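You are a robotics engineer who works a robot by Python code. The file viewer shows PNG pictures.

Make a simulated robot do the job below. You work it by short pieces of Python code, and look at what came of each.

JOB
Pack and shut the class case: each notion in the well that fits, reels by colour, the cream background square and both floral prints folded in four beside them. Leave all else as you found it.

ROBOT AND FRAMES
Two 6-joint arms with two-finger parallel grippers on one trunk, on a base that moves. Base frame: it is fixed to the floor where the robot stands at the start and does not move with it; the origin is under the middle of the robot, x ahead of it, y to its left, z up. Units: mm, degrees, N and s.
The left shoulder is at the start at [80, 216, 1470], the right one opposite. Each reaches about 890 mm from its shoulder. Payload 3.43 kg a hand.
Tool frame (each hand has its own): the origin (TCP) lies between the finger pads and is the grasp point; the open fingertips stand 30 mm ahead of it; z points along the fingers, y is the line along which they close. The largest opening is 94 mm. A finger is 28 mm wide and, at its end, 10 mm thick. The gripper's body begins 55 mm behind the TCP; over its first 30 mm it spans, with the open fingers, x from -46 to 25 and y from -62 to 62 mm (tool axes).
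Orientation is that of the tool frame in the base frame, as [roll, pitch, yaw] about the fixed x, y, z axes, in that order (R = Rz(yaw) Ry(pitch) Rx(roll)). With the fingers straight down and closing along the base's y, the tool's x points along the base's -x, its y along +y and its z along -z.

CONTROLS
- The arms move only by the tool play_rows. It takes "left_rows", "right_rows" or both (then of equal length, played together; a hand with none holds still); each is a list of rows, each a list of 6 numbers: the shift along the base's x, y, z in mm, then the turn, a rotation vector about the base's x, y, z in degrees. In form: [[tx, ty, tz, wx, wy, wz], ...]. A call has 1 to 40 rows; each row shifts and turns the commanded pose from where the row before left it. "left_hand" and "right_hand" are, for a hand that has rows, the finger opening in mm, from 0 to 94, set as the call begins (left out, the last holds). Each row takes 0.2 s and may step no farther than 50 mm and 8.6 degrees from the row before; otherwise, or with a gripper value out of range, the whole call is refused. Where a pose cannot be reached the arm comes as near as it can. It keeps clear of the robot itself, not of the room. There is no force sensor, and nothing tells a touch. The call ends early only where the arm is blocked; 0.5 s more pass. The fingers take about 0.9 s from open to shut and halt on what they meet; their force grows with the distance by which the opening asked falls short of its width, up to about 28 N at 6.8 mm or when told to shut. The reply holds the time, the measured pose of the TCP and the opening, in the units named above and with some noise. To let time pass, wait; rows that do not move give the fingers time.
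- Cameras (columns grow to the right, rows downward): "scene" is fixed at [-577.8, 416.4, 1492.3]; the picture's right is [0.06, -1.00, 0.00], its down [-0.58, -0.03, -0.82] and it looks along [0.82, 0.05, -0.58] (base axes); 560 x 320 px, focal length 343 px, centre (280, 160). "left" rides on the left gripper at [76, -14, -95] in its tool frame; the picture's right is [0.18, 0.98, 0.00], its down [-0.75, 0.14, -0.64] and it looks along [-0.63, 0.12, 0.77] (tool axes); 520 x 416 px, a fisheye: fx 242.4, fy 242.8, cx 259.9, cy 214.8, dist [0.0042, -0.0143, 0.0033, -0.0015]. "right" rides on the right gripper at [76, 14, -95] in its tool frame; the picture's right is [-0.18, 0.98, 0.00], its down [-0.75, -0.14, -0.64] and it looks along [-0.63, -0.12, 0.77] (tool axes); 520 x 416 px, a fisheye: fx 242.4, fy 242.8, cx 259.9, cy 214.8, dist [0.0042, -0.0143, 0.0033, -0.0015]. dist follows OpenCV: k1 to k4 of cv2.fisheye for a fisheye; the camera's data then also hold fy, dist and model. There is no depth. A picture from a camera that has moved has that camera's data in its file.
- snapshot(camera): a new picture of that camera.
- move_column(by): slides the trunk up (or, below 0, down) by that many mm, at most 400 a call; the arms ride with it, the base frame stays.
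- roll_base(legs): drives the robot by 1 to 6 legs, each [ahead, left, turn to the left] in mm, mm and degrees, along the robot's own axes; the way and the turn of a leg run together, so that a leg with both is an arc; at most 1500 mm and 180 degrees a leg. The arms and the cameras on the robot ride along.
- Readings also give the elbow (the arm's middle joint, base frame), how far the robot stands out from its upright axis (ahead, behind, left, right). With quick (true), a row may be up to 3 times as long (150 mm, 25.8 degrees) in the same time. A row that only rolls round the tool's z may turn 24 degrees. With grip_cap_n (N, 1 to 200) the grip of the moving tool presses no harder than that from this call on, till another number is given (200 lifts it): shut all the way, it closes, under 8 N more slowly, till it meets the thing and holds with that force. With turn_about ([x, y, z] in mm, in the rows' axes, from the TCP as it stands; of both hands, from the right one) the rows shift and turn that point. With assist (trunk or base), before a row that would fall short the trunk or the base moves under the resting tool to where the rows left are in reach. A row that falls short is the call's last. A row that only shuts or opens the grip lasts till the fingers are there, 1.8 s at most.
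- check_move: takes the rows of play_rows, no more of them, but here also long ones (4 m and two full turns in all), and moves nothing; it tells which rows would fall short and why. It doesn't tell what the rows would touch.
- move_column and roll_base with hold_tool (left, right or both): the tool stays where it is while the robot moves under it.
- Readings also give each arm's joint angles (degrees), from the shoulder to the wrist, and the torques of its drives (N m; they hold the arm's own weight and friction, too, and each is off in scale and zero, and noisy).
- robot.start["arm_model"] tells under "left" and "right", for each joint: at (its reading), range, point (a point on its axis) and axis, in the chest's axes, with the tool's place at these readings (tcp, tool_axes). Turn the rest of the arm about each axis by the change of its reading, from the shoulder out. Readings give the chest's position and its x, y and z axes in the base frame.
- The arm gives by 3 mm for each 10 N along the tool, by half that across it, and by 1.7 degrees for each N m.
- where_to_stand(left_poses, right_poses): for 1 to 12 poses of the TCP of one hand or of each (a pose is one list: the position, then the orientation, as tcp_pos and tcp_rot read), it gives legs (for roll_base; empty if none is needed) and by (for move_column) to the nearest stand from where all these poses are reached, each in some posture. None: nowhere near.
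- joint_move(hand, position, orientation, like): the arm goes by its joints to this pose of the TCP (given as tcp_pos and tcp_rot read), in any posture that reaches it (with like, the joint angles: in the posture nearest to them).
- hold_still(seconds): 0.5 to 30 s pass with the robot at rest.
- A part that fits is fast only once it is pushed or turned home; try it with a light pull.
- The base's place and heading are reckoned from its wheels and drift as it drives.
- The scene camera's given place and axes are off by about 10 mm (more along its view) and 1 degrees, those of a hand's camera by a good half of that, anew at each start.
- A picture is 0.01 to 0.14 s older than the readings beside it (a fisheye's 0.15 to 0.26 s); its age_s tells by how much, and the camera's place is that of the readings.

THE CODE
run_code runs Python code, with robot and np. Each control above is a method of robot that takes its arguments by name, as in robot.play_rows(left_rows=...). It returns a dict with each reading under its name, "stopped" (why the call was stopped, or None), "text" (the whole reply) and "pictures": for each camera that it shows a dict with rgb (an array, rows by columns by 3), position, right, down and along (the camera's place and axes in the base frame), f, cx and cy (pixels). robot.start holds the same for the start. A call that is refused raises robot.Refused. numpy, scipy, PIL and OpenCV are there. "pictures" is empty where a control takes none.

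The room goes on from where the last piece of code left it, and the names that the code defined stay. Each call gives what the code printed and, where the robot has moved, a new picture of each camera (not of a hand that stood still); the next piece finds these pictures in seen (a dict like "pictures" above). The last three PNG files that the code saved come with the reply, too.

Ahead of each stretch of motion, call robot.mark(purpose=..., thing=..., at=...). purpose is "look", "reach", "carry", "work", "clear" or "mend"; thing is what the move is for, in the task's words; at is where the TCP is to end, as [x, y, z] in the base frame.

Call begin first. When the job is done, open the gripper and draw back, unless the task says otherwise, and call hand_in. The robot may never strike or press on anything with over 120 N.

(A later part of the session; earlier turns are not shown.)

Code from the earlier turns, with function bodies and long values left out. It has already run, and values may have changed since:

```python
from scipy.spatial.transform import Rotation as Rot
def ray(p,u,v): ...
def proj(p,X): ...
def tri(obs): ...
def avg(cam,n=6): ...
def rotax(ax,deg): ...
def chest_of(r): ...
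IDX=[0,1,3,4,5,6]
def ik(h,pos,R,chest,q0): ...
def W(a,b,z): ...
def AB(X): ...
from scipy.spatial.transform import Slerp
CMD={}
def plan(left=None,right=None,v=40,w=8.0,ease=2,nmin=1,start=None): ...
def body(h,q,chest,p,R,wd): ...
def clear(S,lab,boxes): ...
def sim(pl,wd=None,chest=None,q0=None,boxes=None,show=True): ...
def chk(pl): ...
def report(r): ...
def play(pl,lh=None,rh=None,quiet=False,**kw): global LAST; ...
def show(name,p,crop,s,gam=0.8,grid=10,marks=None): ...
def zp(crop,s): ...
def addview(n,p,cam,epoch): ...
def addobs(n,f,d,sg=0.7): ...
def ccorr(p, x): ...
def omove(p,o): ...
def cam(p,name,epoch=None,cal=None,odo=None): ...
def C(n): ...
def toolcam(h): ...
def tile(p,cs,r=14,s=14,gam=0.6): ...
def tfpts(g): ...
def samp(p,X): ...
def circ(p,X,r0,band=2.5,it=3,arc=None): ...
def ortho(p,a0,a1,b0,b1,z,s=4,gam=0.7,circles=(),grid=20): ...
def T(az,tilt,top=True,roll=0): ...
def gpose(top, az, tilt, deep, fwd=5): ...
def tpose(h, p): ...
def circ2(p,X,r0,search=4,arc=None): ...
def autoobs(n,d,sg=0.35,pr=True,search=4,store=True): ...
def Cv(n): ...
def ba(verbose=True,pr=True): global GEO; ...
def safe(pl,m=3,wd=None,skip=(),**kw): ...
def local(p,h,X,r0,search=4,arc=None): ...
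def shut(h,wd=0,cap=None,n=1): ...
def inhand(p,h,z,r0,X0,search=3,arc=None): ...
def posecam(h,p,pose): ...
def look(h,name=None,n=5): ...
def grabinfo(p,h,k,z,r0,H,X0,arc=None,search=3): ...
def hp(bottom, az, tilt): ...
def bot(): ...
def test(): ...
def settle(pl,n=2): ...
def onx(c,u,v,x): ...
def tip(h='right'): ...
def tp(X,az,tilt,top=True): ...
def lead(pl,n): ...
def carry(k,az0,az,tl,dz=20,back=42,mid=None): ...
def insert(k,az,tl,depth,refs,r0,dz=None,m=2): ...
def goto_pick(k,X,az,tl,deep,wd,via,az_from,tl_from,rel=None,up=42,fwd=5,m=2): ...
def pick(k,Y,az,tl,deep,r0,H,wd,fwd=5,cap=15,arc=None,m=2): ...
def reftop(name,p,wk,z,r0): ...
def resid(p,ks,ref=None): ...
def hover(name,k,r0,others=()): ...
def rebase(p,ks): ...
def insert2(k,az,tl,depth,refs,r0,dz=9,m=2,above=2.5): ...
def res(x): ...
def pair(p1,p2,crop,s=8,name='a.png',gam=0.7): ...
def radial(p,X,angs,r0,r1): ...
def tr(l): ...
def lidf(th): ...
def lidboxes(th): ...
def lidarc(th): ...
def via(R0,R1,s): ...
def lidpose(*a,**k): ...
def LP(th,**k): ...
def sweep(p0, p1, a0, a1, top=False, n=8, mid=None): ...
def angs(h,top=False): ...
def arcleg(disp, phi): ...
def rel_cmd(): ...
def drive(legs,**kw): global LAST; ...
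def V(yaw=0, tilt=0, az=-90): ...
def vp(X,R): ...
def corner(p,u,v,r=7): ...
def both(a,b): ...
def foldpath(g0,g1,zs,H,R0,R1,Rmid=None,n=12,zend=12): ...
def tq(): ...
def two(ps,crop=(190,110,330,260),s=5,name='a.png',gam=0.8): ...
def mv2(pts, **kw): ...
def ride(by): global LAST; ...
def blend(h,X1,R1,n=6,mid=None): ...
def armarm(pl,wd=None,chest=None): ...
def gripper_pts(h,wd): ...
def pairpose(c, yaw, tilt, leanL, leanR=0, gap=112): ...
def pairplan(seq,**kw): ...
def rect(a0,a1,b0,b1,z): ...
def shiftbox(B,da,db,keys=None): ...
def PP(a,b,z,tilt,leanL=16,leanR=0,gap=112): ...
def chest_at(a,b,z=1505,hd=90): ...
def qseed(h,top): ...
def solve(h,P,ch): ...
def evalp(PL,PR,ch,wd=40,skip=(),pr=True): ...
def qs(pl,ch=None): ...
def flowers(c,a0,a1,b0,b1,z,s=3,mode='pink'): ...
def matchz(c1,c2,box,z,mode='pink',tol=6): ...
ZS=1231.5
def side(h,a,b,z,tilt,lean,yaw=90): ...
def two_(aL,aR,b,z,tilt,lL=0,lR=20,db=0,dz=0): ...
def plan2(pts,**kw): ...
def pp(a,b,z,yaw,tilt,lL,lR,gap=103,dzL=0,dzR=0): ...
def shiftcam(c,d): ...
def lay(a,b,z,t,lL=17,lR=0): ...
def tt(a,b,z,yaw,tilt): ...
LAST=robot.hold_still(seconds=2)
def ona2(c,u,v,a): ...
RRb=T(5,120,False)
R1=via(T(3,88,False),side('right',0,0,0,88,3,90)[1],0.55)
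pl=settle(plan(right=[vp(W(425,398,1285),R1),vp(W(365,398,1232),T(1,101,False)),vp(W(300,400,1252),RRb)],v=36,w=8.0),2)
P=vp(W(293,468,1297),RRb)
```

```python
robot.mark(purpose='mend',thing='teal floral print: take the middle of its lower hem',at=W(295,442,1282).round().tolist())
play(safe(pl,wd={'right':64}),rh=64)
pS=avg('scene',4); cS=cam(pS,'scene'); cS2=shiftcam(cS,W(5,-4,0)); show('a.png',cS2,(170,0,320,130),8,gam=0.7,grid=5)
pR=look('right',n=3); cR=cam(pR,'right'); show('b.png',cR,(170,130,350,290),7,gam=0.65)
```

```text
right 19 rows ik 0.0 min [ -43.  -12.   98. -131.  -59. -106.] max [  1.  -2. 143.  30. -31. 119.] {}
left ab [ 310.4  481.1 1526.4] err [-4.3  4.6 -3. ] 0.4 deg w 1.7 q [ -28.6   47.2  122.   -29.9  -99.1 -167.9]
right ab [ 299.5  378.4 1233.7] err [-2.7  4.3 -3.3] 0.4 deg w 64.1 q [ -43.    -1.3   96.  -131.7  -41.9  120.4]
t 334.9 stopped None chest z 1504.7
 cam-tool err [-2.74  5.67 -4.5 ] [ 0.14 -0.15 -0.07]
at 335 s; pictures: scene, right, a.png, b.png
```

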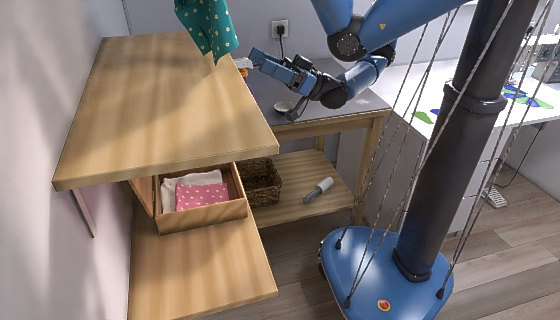

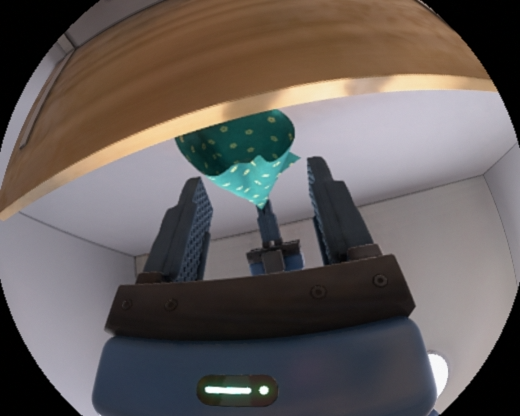

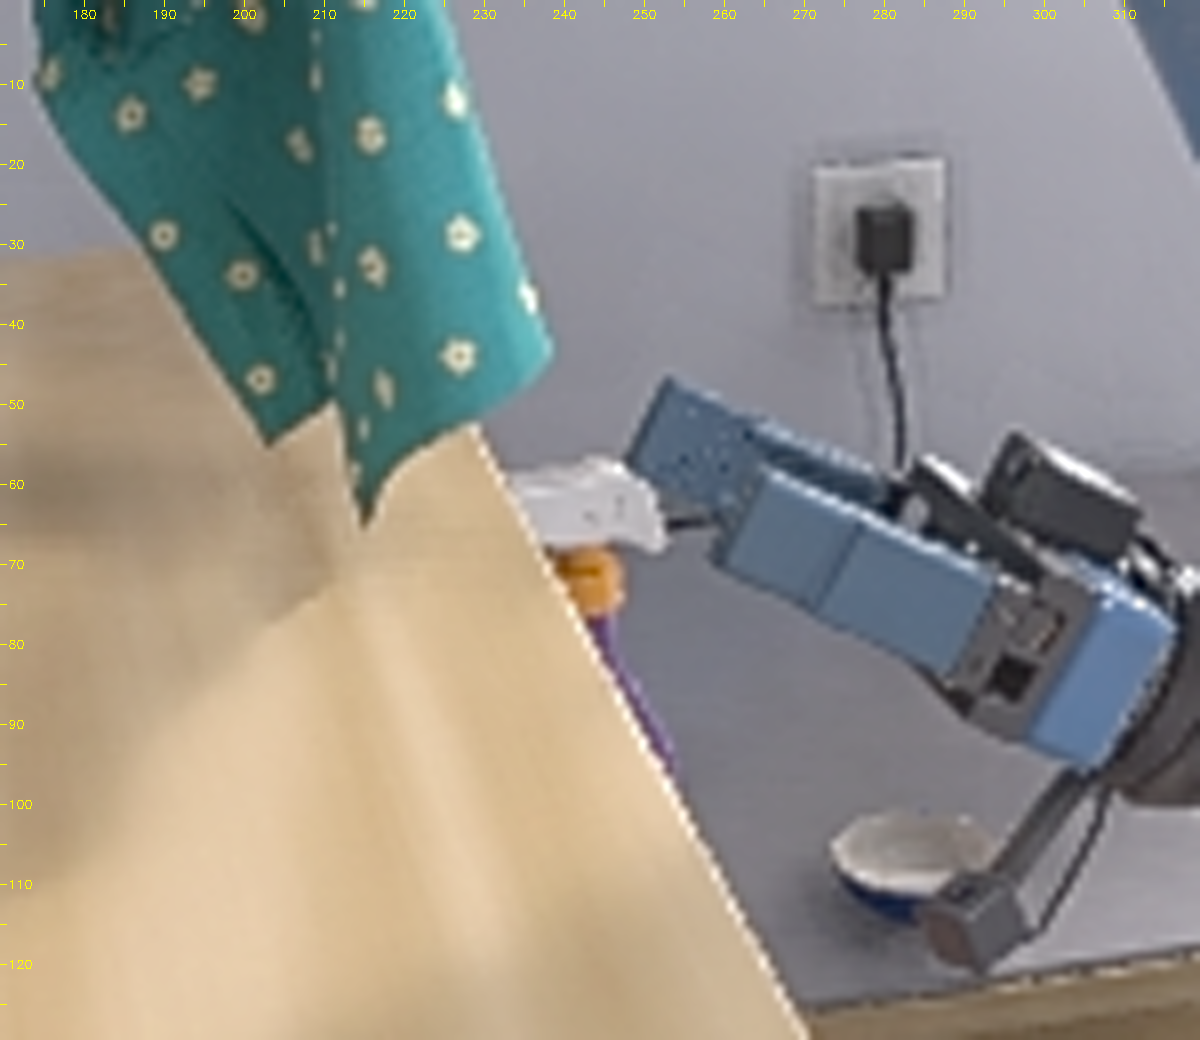

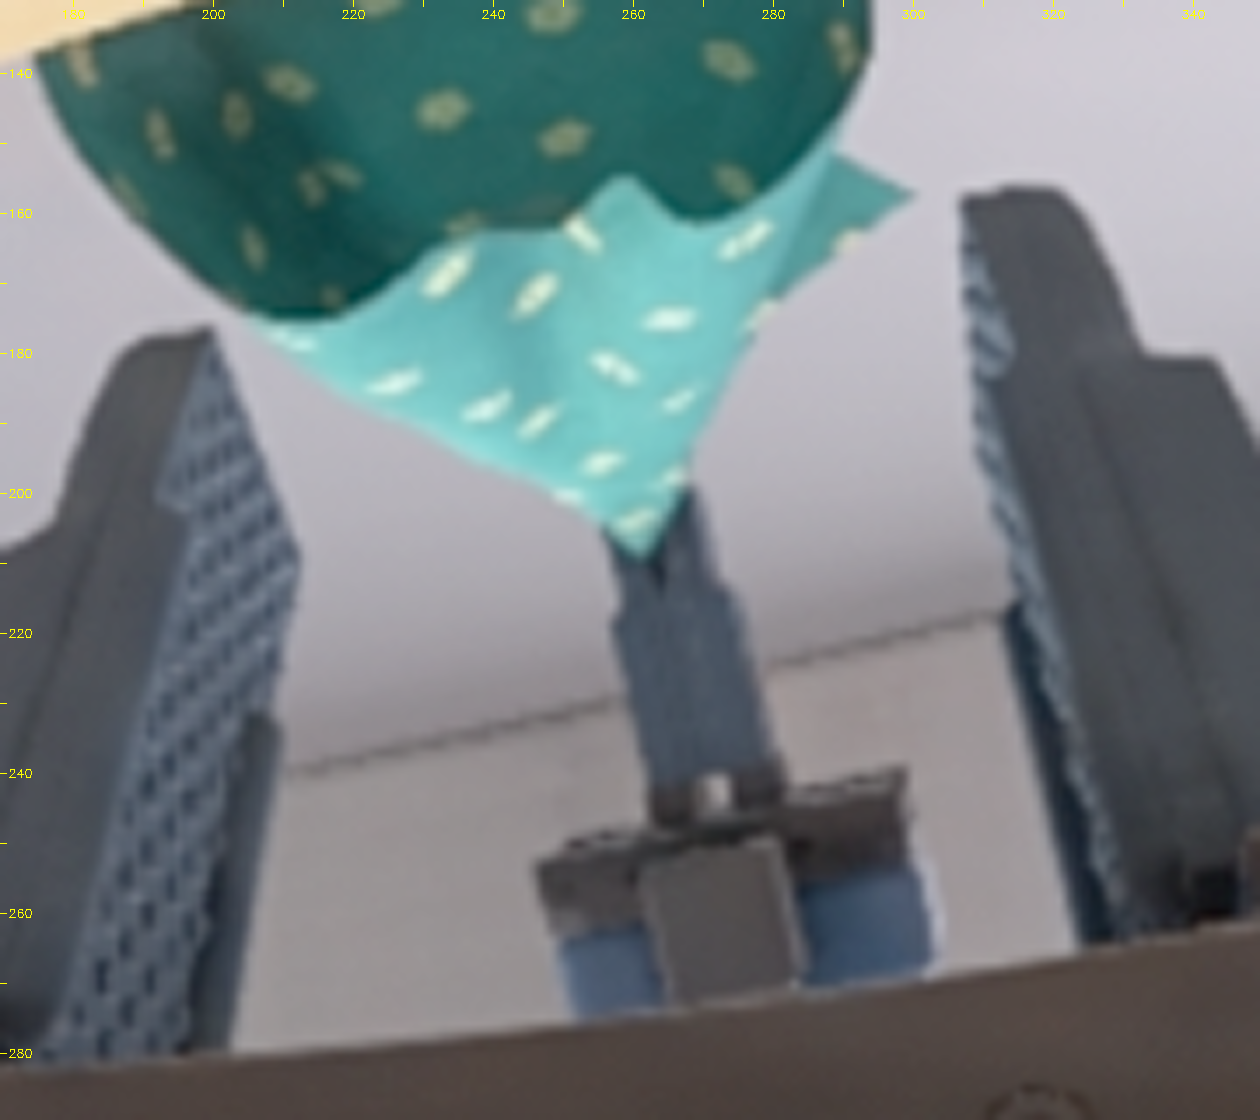

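```python
show('b.png',cR,(165,95,315,215),9,gam=0.5,grid=5)
Mp=tip('left')-13*CMD['left'][1][:,0]
def onsph(c,u,v,X0,r):
    o,d=ray(c,u,v); w=o-X0; bq=w@d; t=-bq-np.sqrt(bq*bq-(w@w-r*r)); return o+t*d
print(AB(Mp))
hem=[(293,120),(294,134),(290,147),(281,157),(270,161),(263,158),(258,154),(252,161),(245,162),(236,163),(227,169),(216,175),(205,174),(194,165),(184,153),(175,139)]
P=[onsph(cR,u,v,Mp,236) for u,v in hem]; s=np.r_[0,np.cumsum(np.linalg.norm(np.diff(P,axis=0),axis=1))]
for x,y,h in zip(P,s,hem): print(h,AB(x),round(y),np.ravel(proj(cS2,x)).round(1))
show('a.png',cS2,(190,10,260,80),14,gam=0.7,grid=5,marks=[np.array(P)])
```

```text
[ 316.4  501.  1507.7]
(293, 120) [ 259.5  468.7 1281. ] 0 [227.4  51.9]
(294, 134) [ 262.5  454.6 1282.7] 15 [234.3  49.9]
(290, 147) [ 269.   443.2 1283.9] 28 [239.3  47.7]
(281, 157) [ 278.4  435.8 1284.1] 40 [242.   45.8]
(270, 161) [ 287.8  434.  1283.2] 49 [242.   44.7]
(263, 158) [ 292.6  437.4 1281.7] 55 [239.8  44.9]
(258, 154) [ 295.7  441.4 1280.3] 61 [237.6  45.2]
(252, 161) [ 301.7  436.7 1281.1] 68 [239.2  43.8]
(245, 162) [ 307.3  437.2 1280.7] 74 [238.4  43.2]
(236, 163) [ 314.5  438.1 1280.2] 81 [237.3  42.4]
(227, 169) [ 322.7  435.4 1281.1] 90 [237.8  40.6]
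(216, 175) [ 332.6  433.3 1282.2] 100 [237.7  38.6]
(205, 174) [ 341.8  436.9 1282. ] 110 [235.2  37.6]
(194, 165) [ 350.3  447.8 1280.3] 124 [229.4  37.6]
(184, 153) [ 358.6  462.5 1278.7] 141 [222.   37.8]
(175, 139) [ 367.2  481.9 1278. ] 162 [212.4  37.7]
at 335 s; pictures: b.png, a.png
```

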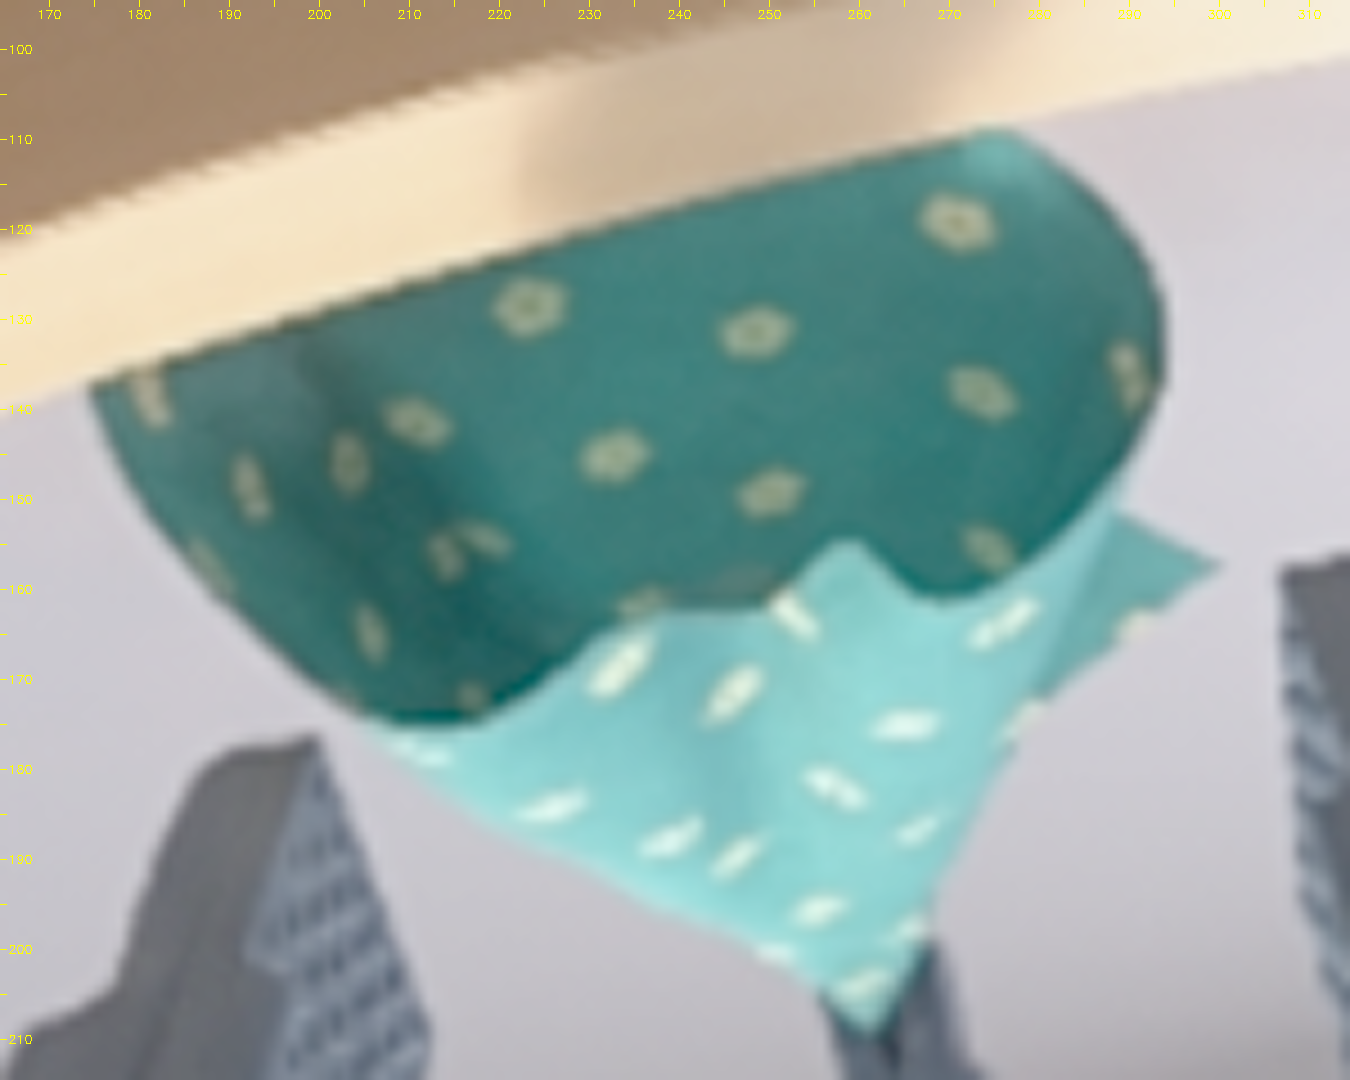

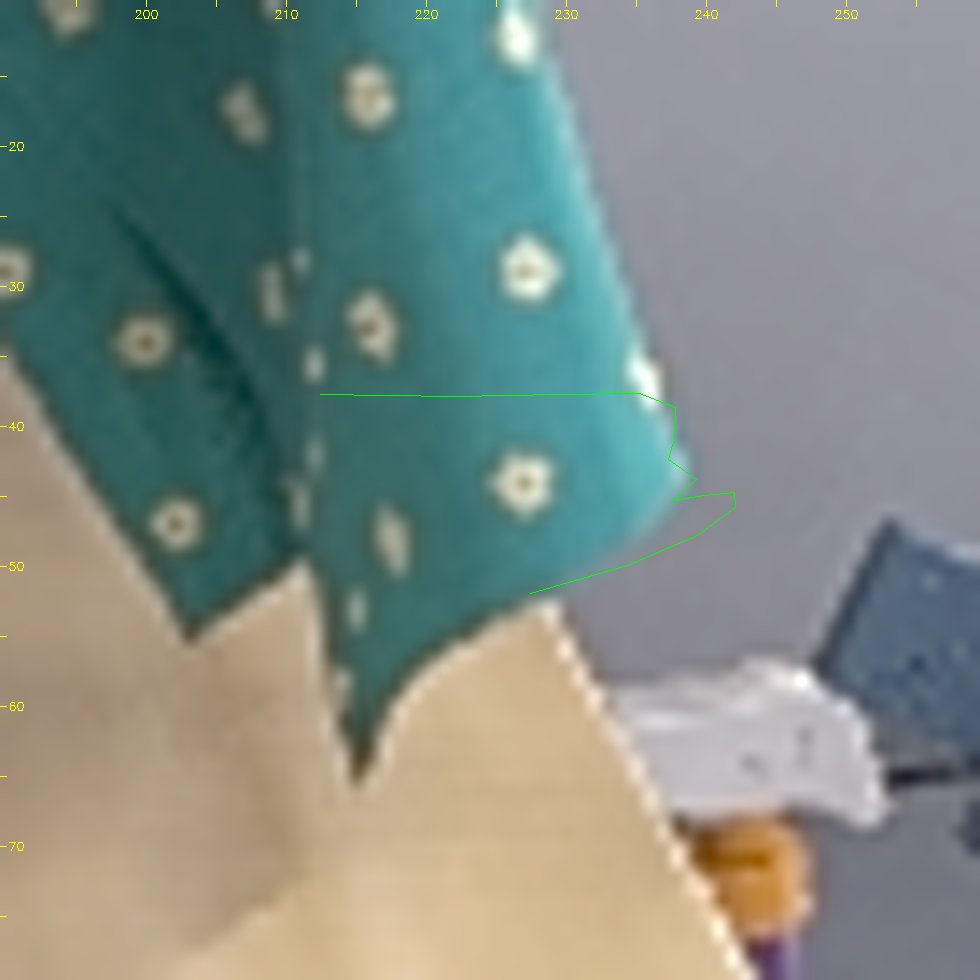

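```python
def rollz(R,d): return R@rotax([0,0,1],d)
RH=rollz(T(4,124,False),-90)
if AB(RH[:,0])[0]<0: RH=rollz(T(4,124,False),90)
print(AB(RH[:,0]),AB(RH[:,1]),AB(RH[:,2]))
XT=W(303,451,1305)
pl=settle(plan(right=blend('right',XT-48*RH[:,2],RH,6),v=36,w=10),2); qs(pl); print([x[0] for x in armarm(pl,wd={'right':54})]); sim(pl,wd={'right':54}); 
P=vp(XT,RH); print(armarm({'right':[P]},wd={'right':54})); sim({'right':[P]},wd={'right':54})
try: chk(pl)
except Exception as e: print(e)
```

```text
[ 1.   0.1 -0. ] [-0.   0.6 -0.8] [-0.1  0.8  0.6]
right [-41, -42, -42, -42, -42, -42, -42, -42, -42, -42, -41, -41, -41, -41]
[37, 41, 44, 45, 41, 36, 31, 28, 26, 27, 29, 30, 30, 30]
right 14 rows ikerr 0.0 end [ -40.9    0.1   97.3 -135.1  -41.1   32.4] 
   min [ -43.   -2.   97. -135.  -42.   32.] max [ -41.    0.   98. -131.  -41.  117.] maxstep 9.0 
   {'upper': (19, 'grip', 7)}
   arm-arm 26
[(40, 'elbow', 204, 'ball', 196)]
right 1 rows ikerr 0.0 end [ -37.7    5.6   95.7 -133.9  -36.1   31.6] 
   min [ -38.    6.   96. -134.  -36.   32.] max [ -38.    6.   96. -134.  -36.   32.] maxstep 0 
   {'upper': (17, 'grip', 0)}
   arm-arm 40
every row is in reach
at 335 s; pictures: scene
```

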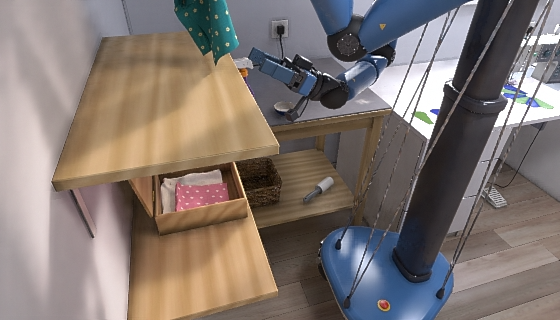

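```python
def Rr(tilt,lean,yaw=90):
    R=side('right',0,0,0,tilt,lean,yaw)[1]; c=[rollz(R,s) for s in (90,-90)]; return max(c,key=lambda M:AB(M[:,0])[1]+AB(M[:,0])[2])
def Rc(az,tilt): return rollz(T(az,tilt,False),-90) if np.allclose(RH,rollz(T(4,124,False),-90)) else rollz(T(az,tilt,False),90)
RLe=side('left',0,0,0,40,5)[1]; RL=CMD['left'][1]
Lw=[vp(W(316,515,1505),via(RL,RLe,0.15)),vp(W(318,535,1490),via(RL,RLe,0.35)),vp(W(330,590,1445),via(RL,RLe,0.68)),vp(W(341,655,1390),RLe)]
Rw=[vp(W(370,452,1315),Rc(0,106)),vp(W(430,470,1340),Rc(4,84)),vp(W(510,545,1372),via(Rc(4,84),Rr(45,42),0.55)),vp(W(559,655,1392),Rr(45,42))]
def sync(Lw,Rw,ns,start=None):
    st=start or CMD; out={'left':[],'right':[]}
    for h,ws in (('left',Lw),('right',Rw)):
        K=[st[h]]+[w[:2] for w in ws]; tt_=np.r_[0,np.cumsum(ns)]; N=tt_[-1]+2
        u=np.arange(1,N+1)/N; e=0.15; f=np.where(u<e,u*u/(2*e),np.where(u>1-e,1-e-(1-u)**2/(2*e),u-e/2))/(1-e)*tt_[-1]
        from scipy.interpolate import PchipInterpolator as PI
        X=PI(tt_,np.array([p+30*R[:,2] for p,R in K]))(f); Rs=Slerp(tt_,Rot.from_matrix([R for p,R in K]))(np.clip(f,0,tt_[-1])).as_matrix()
        out[h]=[vp(x,R) for x,R in zip(X,Rs)]
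    return out
plT=sync(Lw,Rw,[4,4,6,6],start={'left':CMD['left'],'right':vp(XT,RH)})
full={'left':[CMD['left']]*len(pl['right'])+plT['left'],'right':pl['right']+plT['right']}
qs(full); print([x[0] for x in armarm(full,wd={'right':2})]); sim(full,wd={'right':2})
print([round(np.linalg.norm(a[0]+30*a[1][:,2]-13*a[1][:,0]-b[0]-30*b[1][:,2])) for a,b in zip(plT['left'],plT['right'])])
evalp(side('left',341,492,ZS+16,38,5),vp(W(559,494,ZS+24),Rr(45,42)),chest_of(LAST),wd=14)
```

```text
left [-100, -100, -100, -100, -100, -100, -100, -100, -100, -100, -100, -100, -100, -100, -100, -100, -101, -101, -102, -103, -104, -105, -106, -106, -106, -106, -106, -105, -105, -104, -103, -101, -99, -97, -96, -96]
right [-41, -42, -42, -42, -42, -42, -42, -42, -42, -42, -41, -41, -41, -41, -35, -33, -31, -29, -29, -31, -36, -45, -55, -56, -59, -63, -69, -74, -78, -82, -85, (-89, 11), (-92, 43), (-95, 70), (-96, 86), (-97, 91)]
[37, 41, 44, 45, 41, 36, 31, 28, 26, 27, 29, 30, 30, 30, 38, 33, 26, 19, 17, 24, 35, 47, 62, 84, 103, 125, 146, 153, 159, 164, 170, 175, 181, 186, 189, 191]
left 36 rows ikerr 0.0 end [-18.3  62.2  73.4  -8.6 -96.  -74.7] 
   min [ -30.   47.   73.  -32. -106. -168.] max [-18.  62. 123.  -9. -96. -75.] maxstep 6.0 
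   {}
right 36 rows ikerr 91.3 end [  11.2   55.7   82.2   47.4  -96.7 -172. ] 
   min [ -43.   -2.   82. -135.  -97. -172.] max [ 13.  56. 132.  52. -29. 117.] maxstep 20.0 
   {'upper': (37, 'grip', 3), 'wall': (74, 'grip', 35)}
   arm-arm 17
[208, 206, 203, 199, 195, 193, 190, 187, 185, 184, 184, 185, 186, 187, 186, 186, 188, 191, 196, 201, 204, 205]
  L ([-26, 30, 110, -13, -104, -70], 0.0, {'upper': (48, 'grip'), 'wall': (265, 'grip')}) 
  R ([19, 28, 102, 56, -99, 166], 0.0, {'upper': (26, 'grip'), 'wall': (235, 'grip')})  armarm 183
at 335 s; pictures: none, as the robot has not moved
```

```python
ch=chest_of(LAST)
for aR in (559,400,280):
  for t,ln,yw in ((45,42,90),(30,42,90),(20,45,90),(20,55,90),(10,60,90),(30,50,75),(20,55,75)):
    o=[]
    for b,z in ((655,1392),(494,ZS+24)):
        P=vp(W(aR,b,z),Rr(t,ln,yw)); q,e=solve('right',P,ch); o.append((q[IDX][3:].round().astype(int).tolist(),round(e)))
    print(aR,t,ln,yw,o)
```

```text
559 45 42 90 [([52, -92, 163], 0), ([56, -99, 166], 0)]
559 30 42 90 [([49, -98, 168], 0), ([54, -109, 172], 17)]
559 20 45 90 [([48, -94, 163], 4), ([56, -115, -172], 25)]
559 20 55 90 [([58, -96, 160], 18), ([64, -112, 172], 24)]
559 10 60 90 [([61, -100, 169], 41), ([69, -115, -172], 15)]
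559 30 50 75 [([50, -95, -172], 19), ([54, -102, -172], 10)]
559 20 55 75 [([56, -96, -172], 12), ([60, -105, -169], 0)]
400 45 42 90 [([45, -86, 172], 12), ([46, -88, 172], 22)]
400 30 42 90 [([42, -96, -172], 23), ([44, -101, -172], 0)]
400 20 45 90 [([47, -83, 167], 14), ([49, -107, -166], 0)]
400 20 55 90 [([57, -84, 163], 5), ([59, -103, -170], 0)]
400 10 60 90 [([61, -90, 172], 15), ([65, -105, -164], 0)]
400 30 50 75 [([42, -88, -166], 0), ([42, -92, -163], 0)]
400 20 55 75 [([50, -90, -163], 0), ([50, -95, -158], 0)]
280 45 42 90 [([32, -81, -172], 27), ([31, -83, -172], 8)]
280 30 42 90 [([37, -87, -172], 3), ([35, -94, -164], 0)]
280 20 45 90 [([42, -87, -172], 2), ([41, -99, -159], 0)]
280 20 55 90 [([55, -76, 169], 4), ([52, -94, -164], 0)]
280 10 60 90 [([58, -87, -172], 20), ([59, -96, -159], 0)]
280 30 50 75 [([34, -81, -160], 0), ([31, -85, -154], 0)]
280 20 55 75 [([43, -82, -157], 0), ([41, -87, -150], 0)]
at 335 s; pictures: none, as the robot has not moved
```

```python
cR0=cam(posecam('right',pR,side('right',475,405,1345,85,20,92)),'right')
Q={}
for nm,obs in dict(K4=[(cS2,203,55.3),(cR0,333.5,157)],f1=[(cS2,202,47),(cR0,320.5,159)],f2=[(cS2,200,34),(cR0,299,163.5)],f3=[(cS2,211,46),(cR0,315.5,174)],f4=[(cS2,190,29),(cR0,275,172.5)],hem=[(cS2,211,49.5),(cR0,331,167)]).items():
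    X,r=tri(obs); Q[nm]=AB(X); print(nm,AB(X),r)
for v in (163,170,177,183):
    u=333.5-(v-157)*5.5/26; o,d=ray(cR0,u,v); o2,d2=ray(cS2,203,55.3); _,d3=ray(cS2,211,49.5); n=np.cross(d2,d3); t=(o2-o)@n/(d@n); print('hem',AB(o+t*d))
for u,v in ((325,155.7),(315,155.5),(305,156.3),(295,159.5)):
    o,d=ray(cR0,u,v); o2,d2=ray(cS2,203,55.3); _,d3=ray(cS2,187,30); n=np.cross(d2,d3); t=(o2-o)@n/(d@n); print('short',AB(o+t*d))
```

```text
K4 [ 353.5  507.8 1247.1] [0.6, 0.6]
f1 [ 354.6  507.8 1264.9] [0.9, 0.9]
f2 [ 353.  509. 1293.] [1.4, 1.4]
f3 [ 340.9  492.8 1272.7] [4.6, 4.6]
f4 [ 312.3  531.9 1319.8] [6.1, 6.1]
hem [ 357.8  489.4 1257. ] [1.1, 1.1]
hem [ 350.   501.9 1251.3]
hem [ 351.7  490.3 1257.5]
hem [ 353.6  479.2 1263.4]
hem [ 355.2  470.1 1268.2]
short [ 354.2  512.7 1257.9]
short [ 352.   518.2 1269.9]
short [ 348.   523.7 1282.2]
short [ 339.3  529.1 1295.1]
at 335 s; pictures: none, as the robot has not moved
```

```python
robot.mark(purpose='mend',thing='teal floral print: take its right lower corner',at=W(353,443,1288).round().tolist())
RK=T(0,135,False); dL=W(0,-45,35); XK=W(353,509,1274)+dL
pl=plan(left=[(CMD['left'][0]+dL,CMD['left'][1])],right=blend('right',XK-58*RK[:,2],RK,4,W(0,-5,-5)),v=9,ease=3)
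pl=settle(pl,4); qs(pl); print([x[0] for x in armarm(pl,wd={'right':40})]); safe(pl,wd={'right':50}); chk(pl)
sim({'right':[vp(XK,RK)]},wd={'right':32})
play(pl,rh=32)
pS=avg('scene',3); cS=cam(pS,'scene'); cS2=shiftcam(cS,W(5,-4,0)); show('a.png',cS2,(180,0,310,110),9,gam=0.7,grid=5,marks=[XK,W(353.5,507.8,1247.1)+dL])
pR=look('right',n=3); cR=cam(pR,'right'); show('b.png',cR,(180,70,360,250),6,gam=0.6,marks=[XK,W(353.5,507.8,1247.1)+dL])
```

```text
left [-100, -100, -102, -103, -104, -105, (-106, 2), (-107, 5), (-107, 6), (-107, 7), (-107, 7), (-107, 7), (-107, 7), (-107, 7)]
right [-42, -43, -44, -46, -48, -50, -51, -52, -53, -53, -53, -53, -53, -53]
[36, 40, 46, 53, 61, 68, 75, 81, 85, 86, 86, 86, 86, 86]
left 14 rows ik 7.0 min [ -33.   48.  123.  -35. -107. -172.] max [ -29.   52.  128.  -31. -100. -168.] {}
Traceback (most recent call last):
  File "code162", line 4, in <module>
    pl=settle(pl,4); qs(pl); print([x[0] for x in armarm(pl,wd={'right':40})]); safe(pl,wd={'right':50}); chk(pl)
                                                                                ~~~~^^^^^^^^^^^^^^^^^^^^
  File "code20", line 60, in safe
    assert emax<1.5,'out of reach'
           ^^^^^^^^
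AssertionError: out of reach
at 335 s; pictures: none, as the robot has not moved
```

```python
RL2=rollz(CMD['left'][1],5); 
q,e=ik('left',*vp(tip('left')+dL,RL2),chest_of(LAST),np.array(LAST['left_joint angles']))
if e>0.5: RL2=rollz(CMD['left'][1],-5)
pl=plan(left=[vp(tip('left')+dL,RL2)],right=blend('right',XK-58*RK[:,2],RK,4,W(0,-5,-5)),v=9,ease=3)
pl=settle(pl,4); safe(pl,wd={'right':50}); chk(pl)
sim({'right':[vp(XK,RK)]},wd={'right':32})
play(pl,rh=32)
pS=avg('scene',3); cS=cam(pS,'scene'); cS2=shiftcam(cS,W(5,-4,0)); show('a.png',cS2,(180,0,310,110),9,gam=0.7,grid=5,marks=[XK,W(353.5,507.8,1247.1)+dL])
pR=look('right',n=3); cR=cam(pR,'right'); show('b.png',cR,(180,70,360,250),6,gam=0.6,marks=[XK,W(353.5,507.8,1247.1)+dL])
```

```text
left 14 rows ik 0.0 min [ -33.   48.  123.  -36. -108. -169.] max [ -29.   52.  128.  -31. -100. -168.] {}
right 14 rows ik 0.0 min [ -43.   -2.   86. -154.  -53.  120.] max [ -33.    3.   97. -132.  -42.  141.] {}
every row is in reach
right 1 rows ikerr 0.0 end [ -30.2    8.1   87.  -153.4  -46.4  140.9] 
   min [ -30.    8.   87. -153.  -46.  141.] max [ -30.    8.   87. -153.  -46.  141.] maxstep 0 
   {'upper': (23, 'grip', 0)}
   arm-arm 92
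left ab [ 310.8  436.9 1562. ] err [-4.   5.4 -2.4] 0.3 deg w 1.7 q [ -32.5   51.6  127.5  -35.  -107.5 -168.2]
right ab [ 350.6  406.1 1242.6] err [-2.4  4.3 -4.2] 0.3 deg w 32.2 q [ -33.1    3.7   84.5 -153.5  -54.1  141.2]
t 337.8 stopped None chest z 1504.7
 cam-tool err [-3.7   4.64 -4.44] [-0.02  0.24 -0.3 ]
at 339 s; pictures: scene, right, left, a.png, b.png
```

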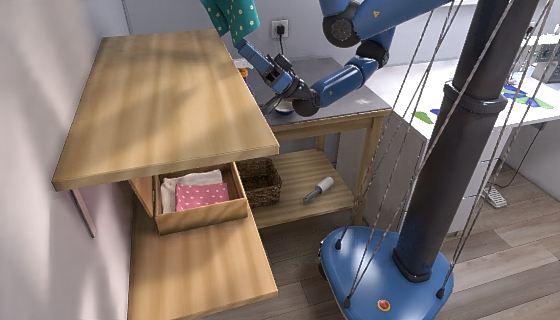

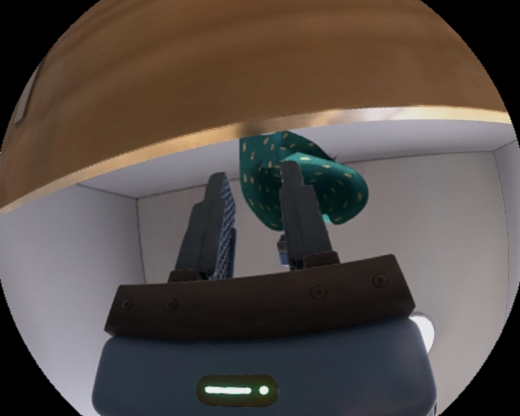

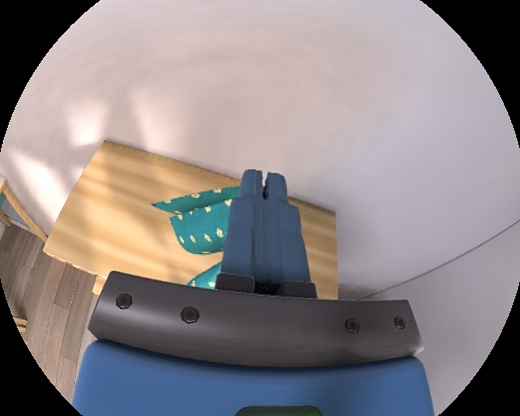

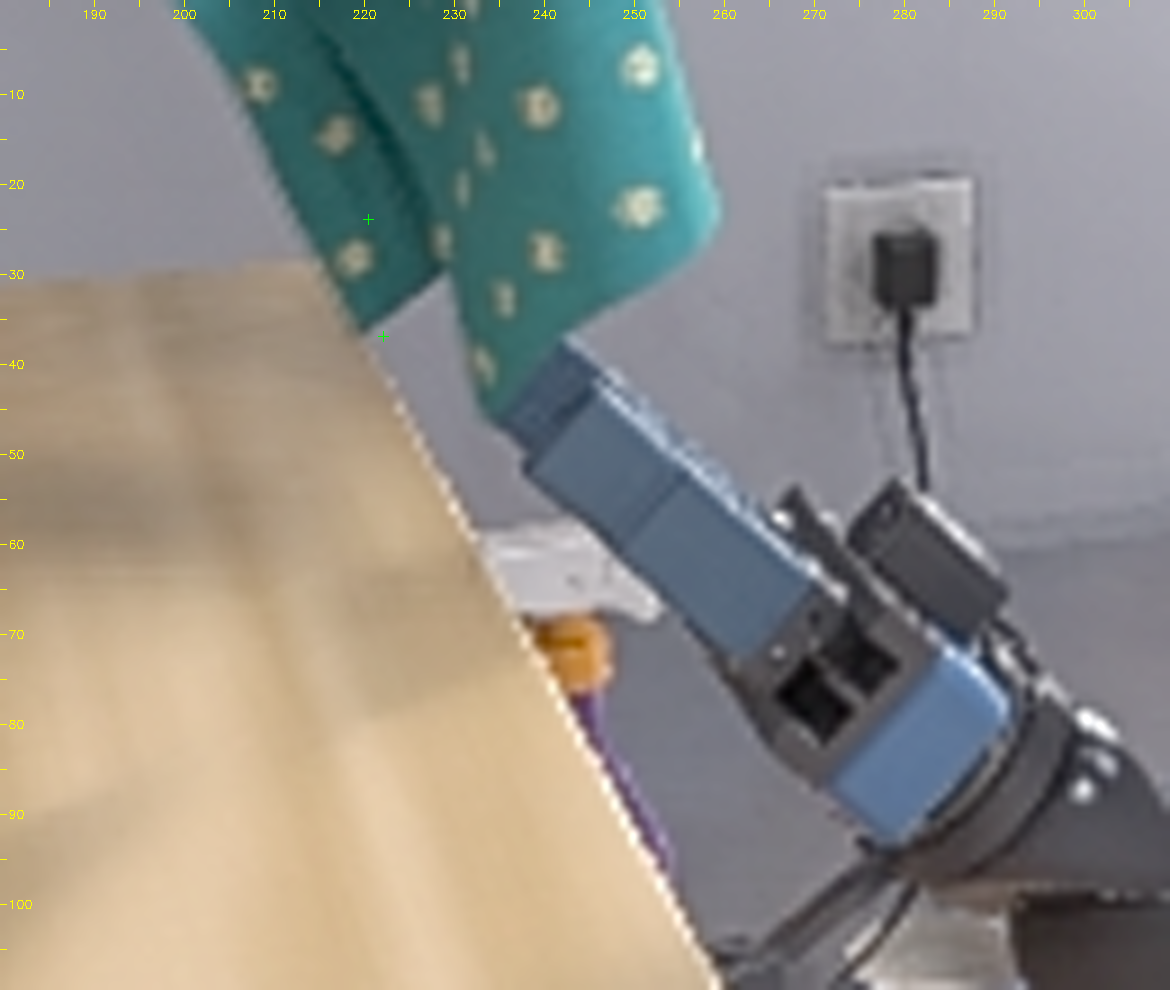

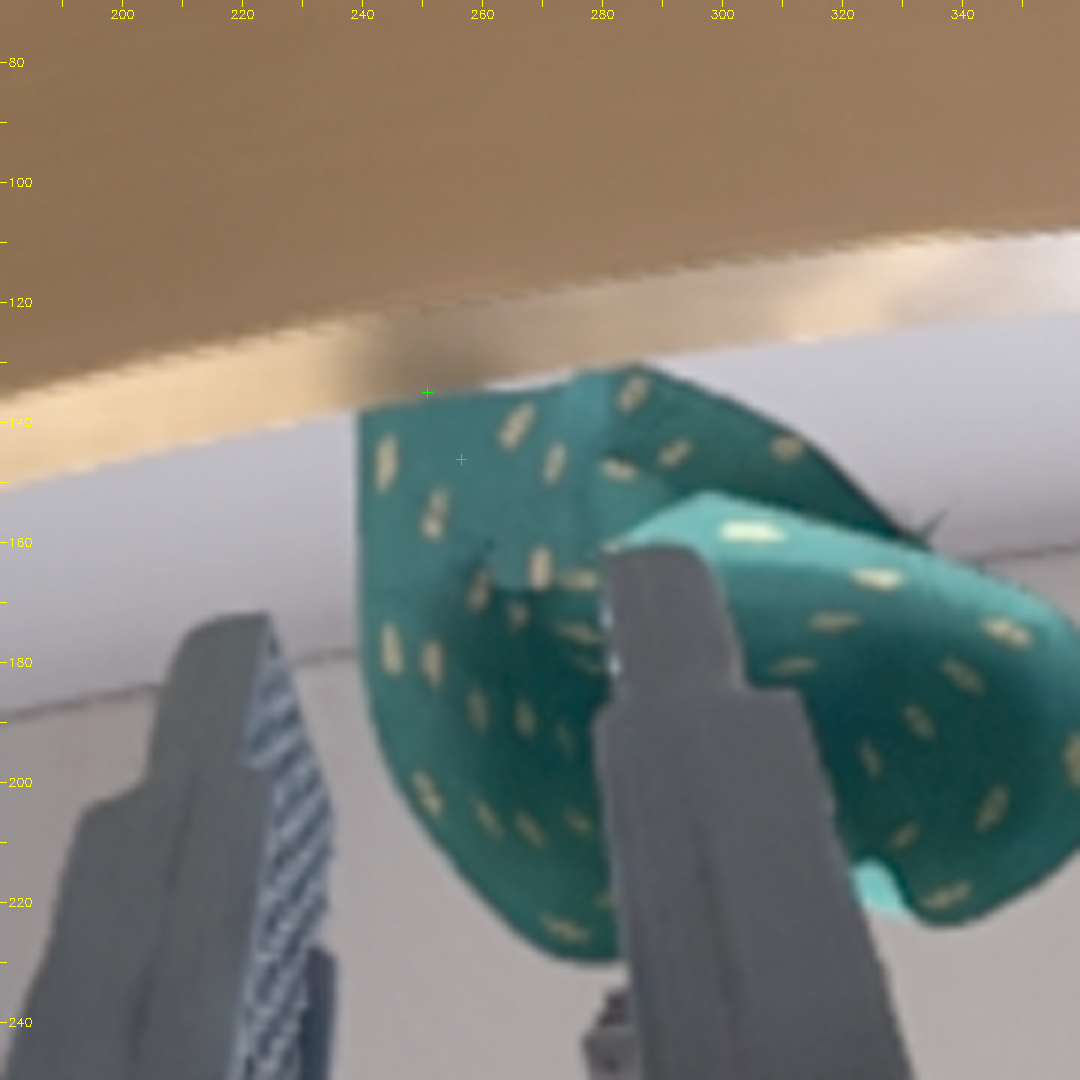

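```python
pS=avg('scene',2); cS=cam(pS,'scene'); cS2=shiftcam(cS,W(5,-4,0)); pR=look('right',n=2); cR=cam(pR,'right')
for nm,obs in dict(K4=[(cS2,219.5,36.7),(cR,239.3,137.5)],f1=[(cS2,219,28.3),(cR,244,147)],K3=[(cS2,234,46.5),(cR,278,162)]).items():
    X,r=tri(obs); print(nm,AB(X),r)
show('a.png',cS2,(200,10,270,70),14,gam=0.7,grid=5,marks=[tip('right')]); show('b.png',cR,(220,120,320,200),10,gam=0.5,grid=5)
```

```text
cam-tool err [-3.7   4.64 -4.44] [-0.02  0.24 -0.3 ]
K4 [ 362.   464.9 1281.5] [2.4, 2.4]
f1 [ 362.1  464.1 1298.9] [2.7, 2.7]
K3 [ 337.7  438.  1265.8] [3.6, 3.6]
at 339 s; pictures: a.png, b.png
```

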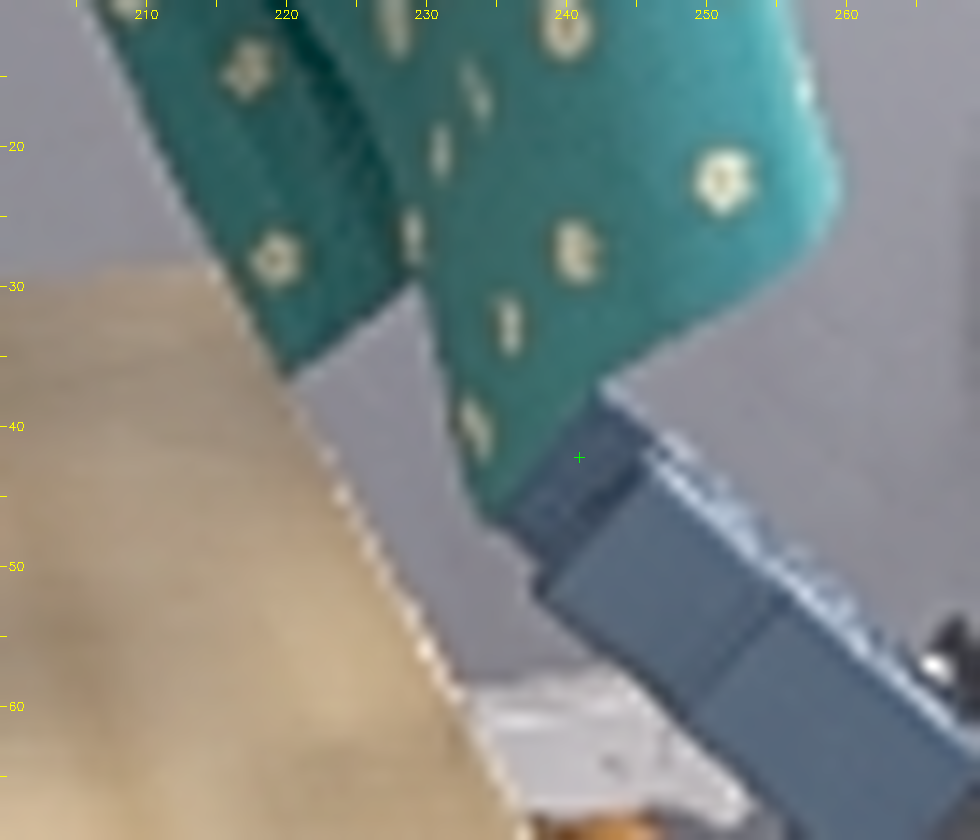

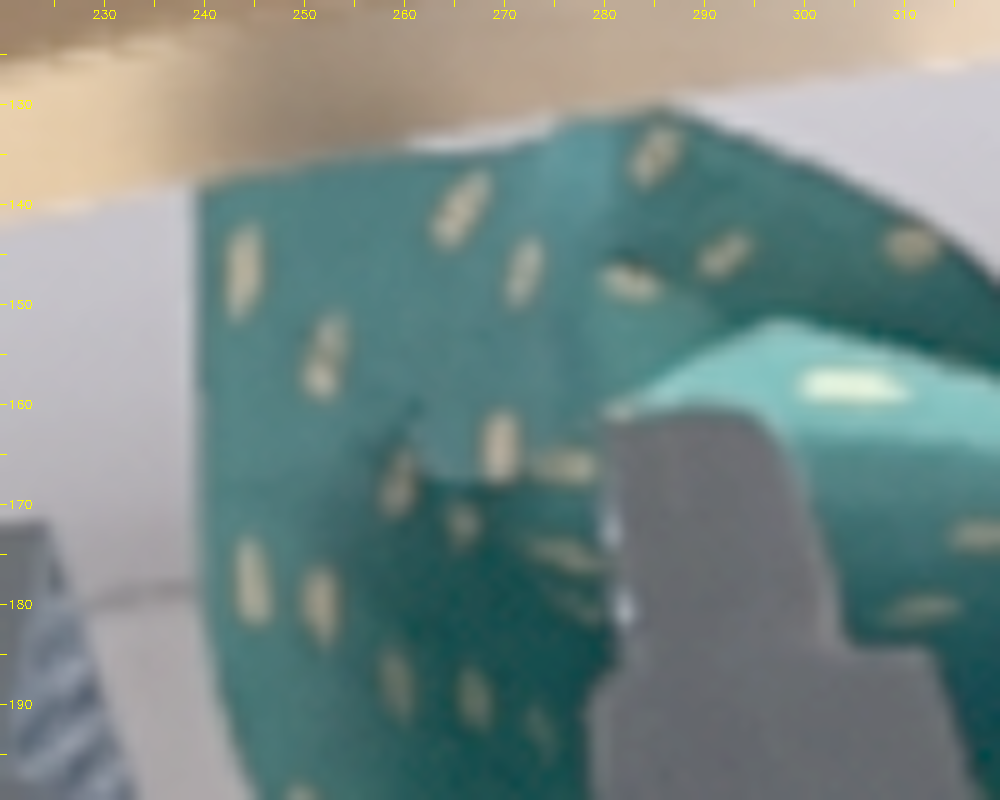

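```python
XK=W(361.5,466.5,1309)
pl=settle(plan(right=[vp(XK-50*RK[:,2]+W(1,0,0),RK),vp(XK,RK)],v=12),2)
play(safe(pl,wd={'right':25}),rh=25)
pS=avg('scene',2); cS=cam(pS,'scene'); cS2=shiftcam(cS,W(5,-4,0)); pR=look('right',n=2); cR=cam(pR,'right')
show('a.png',cS2,(195,0,275,70),13,gam=0.7,grid=5,marks=[tip('right')]); show('b.png',cR,(190,110,350,250),7,gam=0.5,grid=5)
```

```text
right 10 rows ik 0.0 min [ -33.    3.   86. -155.  -53.  141.] max [ -29.    8.   87. -154.  -46.  143.] {}
left ab [ 310.9  436.9 1562. ] err [-3.8  5.4 -2.4] 0.2 deg w 1.7 q [ -32.5   51.6  127.5  -35.  -107.5 -168.2]
right ab [ 359.5  450.9 1284.7] err [-2.   5.6 -3.1] 0.3 deg w 25.0 q [ -29.     8.7   85.8 -154.1  -46.7  142.4]
t 340.7 stopped None chest z 1504.7
 cam-tool err [-2.16  4.3  -4.97] [-0.09  0.24 -0.33]
at 341 s; pictures: scene, right, a.png, b.png
```

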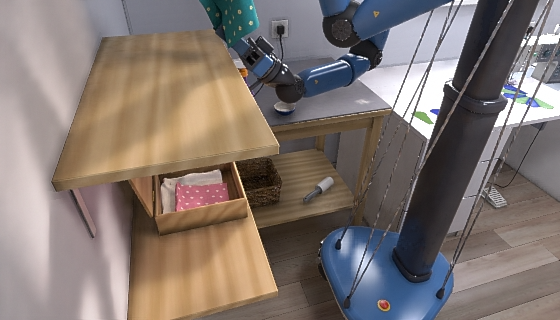

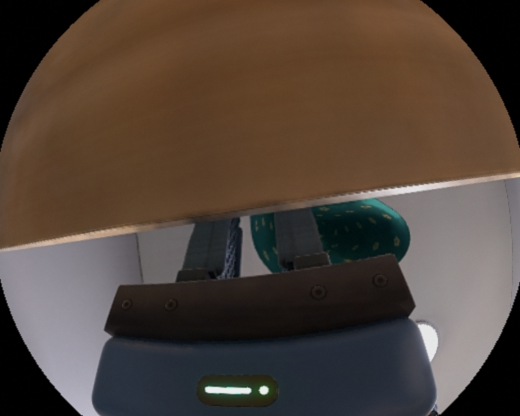

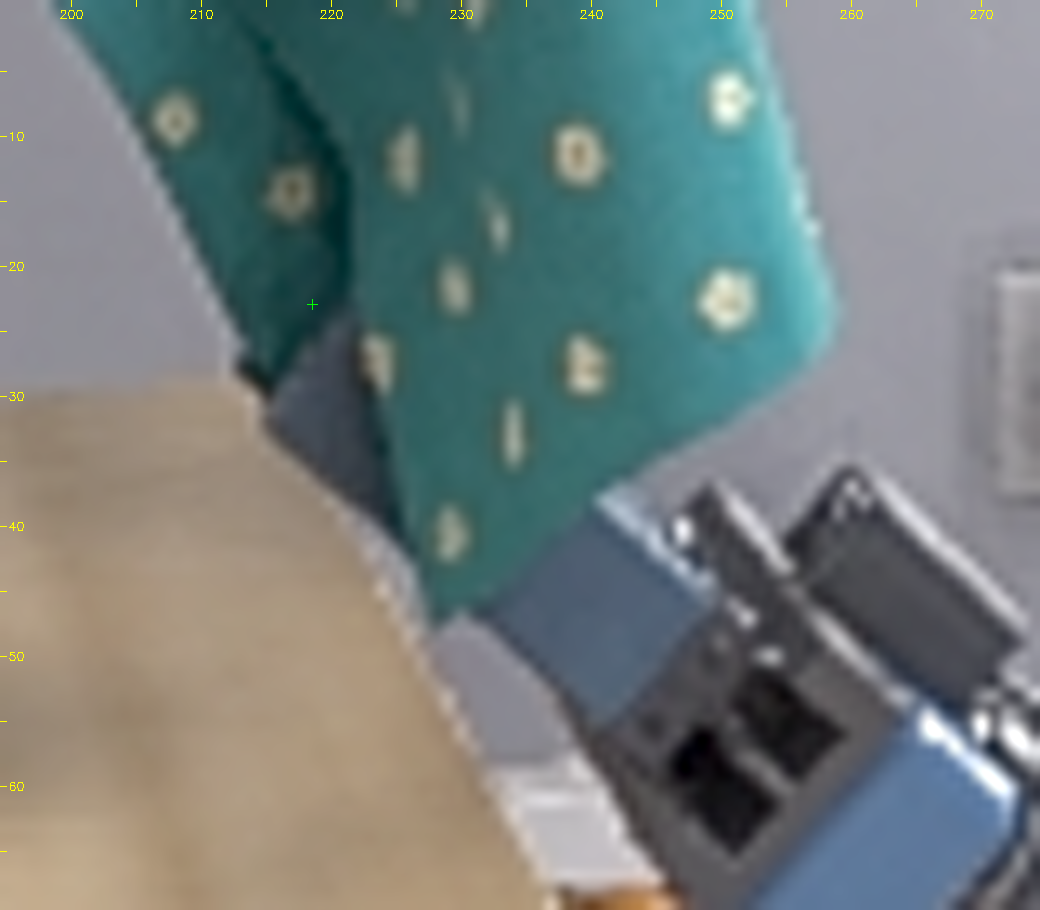

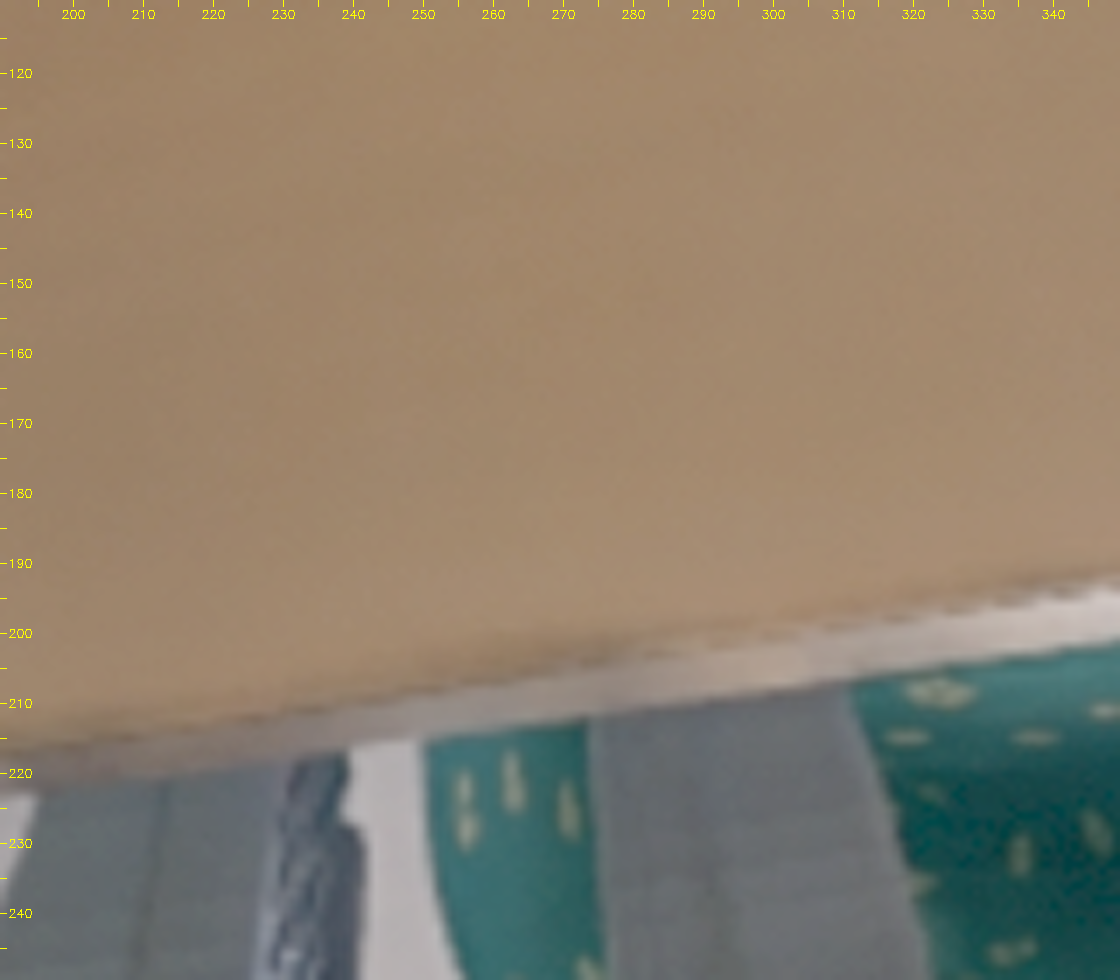

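```python
shut('right'); print(LAST['right_width'],LAST['left_width'])
RL=CMD['left'][1]; RLe=side('left',0,0,0,68,15)[1]; RRe=side('right',0,0,0,74,10)[1]
Lw=[vp(W(305,470,1552),via(RL,RLe,0.1)),vp(W(290,490,1535),via(RL,RLe,0.3)),vp(W(275,510,1495),via(RL,RLe,0.65)),vp(W(270,525,1450),RLe)]
Rw=[vp(W(412,468,1342),T(-5,113,False)),vp(W(450,478,1395),T(-3,90,False)),vp(W(465,505,1485),via(T(0,80,False),RRe,0.5)),vp(W(455,520,1570),RRe)]
plT=sync(Lw,Rw,[5,5,6,6]); qs(plT); print([x[0] for x in armarm(plT)]); sim(plT); chk(plT)
print([round(np.linalg.norm(a[0]+30*a[1][:,2]-13*a[1][:,0]-b[0]-30*b[1][:,2])) for a,b in zip([CMD['left']]+plT['left'],[CMD['right']]+plT['right'])])
```

```text
4.3 1.7
left [-108, -108, -109, -109, -109, -109, -110, -110, -110, -109, -109, -109, -109, -108, -107, -106, -105, -103, -102, -100, -98, -97, -96, -96]
right [-45, -42, -38, -32, -28, -27, -28, -31, -38, -47, -57, -61, -66, -72, -78, -84, -89, -92, -95, -98, -100, -102, -103, -103]
[102, 97, 87, 71, 56, 44, 41, 48, 57, 69, 79, 98, 111, 105, 101, 100, 101, 105, 110, 117, 125, 132, 137, 139]
left 24 rows ikerr 0.0 end [-12.8  37.4 126.9   0.4 -95.5 -84.1] 
   min [ -33.   37.  127.  -36. -110. -168.] max [-13.  52. 128.   0. -96. -84.] maxstep 5.0 
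   {}
right 24 rows ikerr 0.0 end [  -9.8   53.4  124.     3.5 -103.1  -87.3] 
   min [ -29.    2.   88. -153. -103.  -87.] max [ -9.  53. 134.   3. -27. 142.] maxstep 21.0 
   {'upper': (22, 'grip', 0)}
   arm-arm 41
every row is in reach
[238, 238, 237, 235, 232, 228, 225, 221, 217, 213, 208, 201, 194, 187, 182, 179, 178, 179, 182, 186, 192, 199, 204, 208, 209]
at 343 s; pictures: scene, right
```

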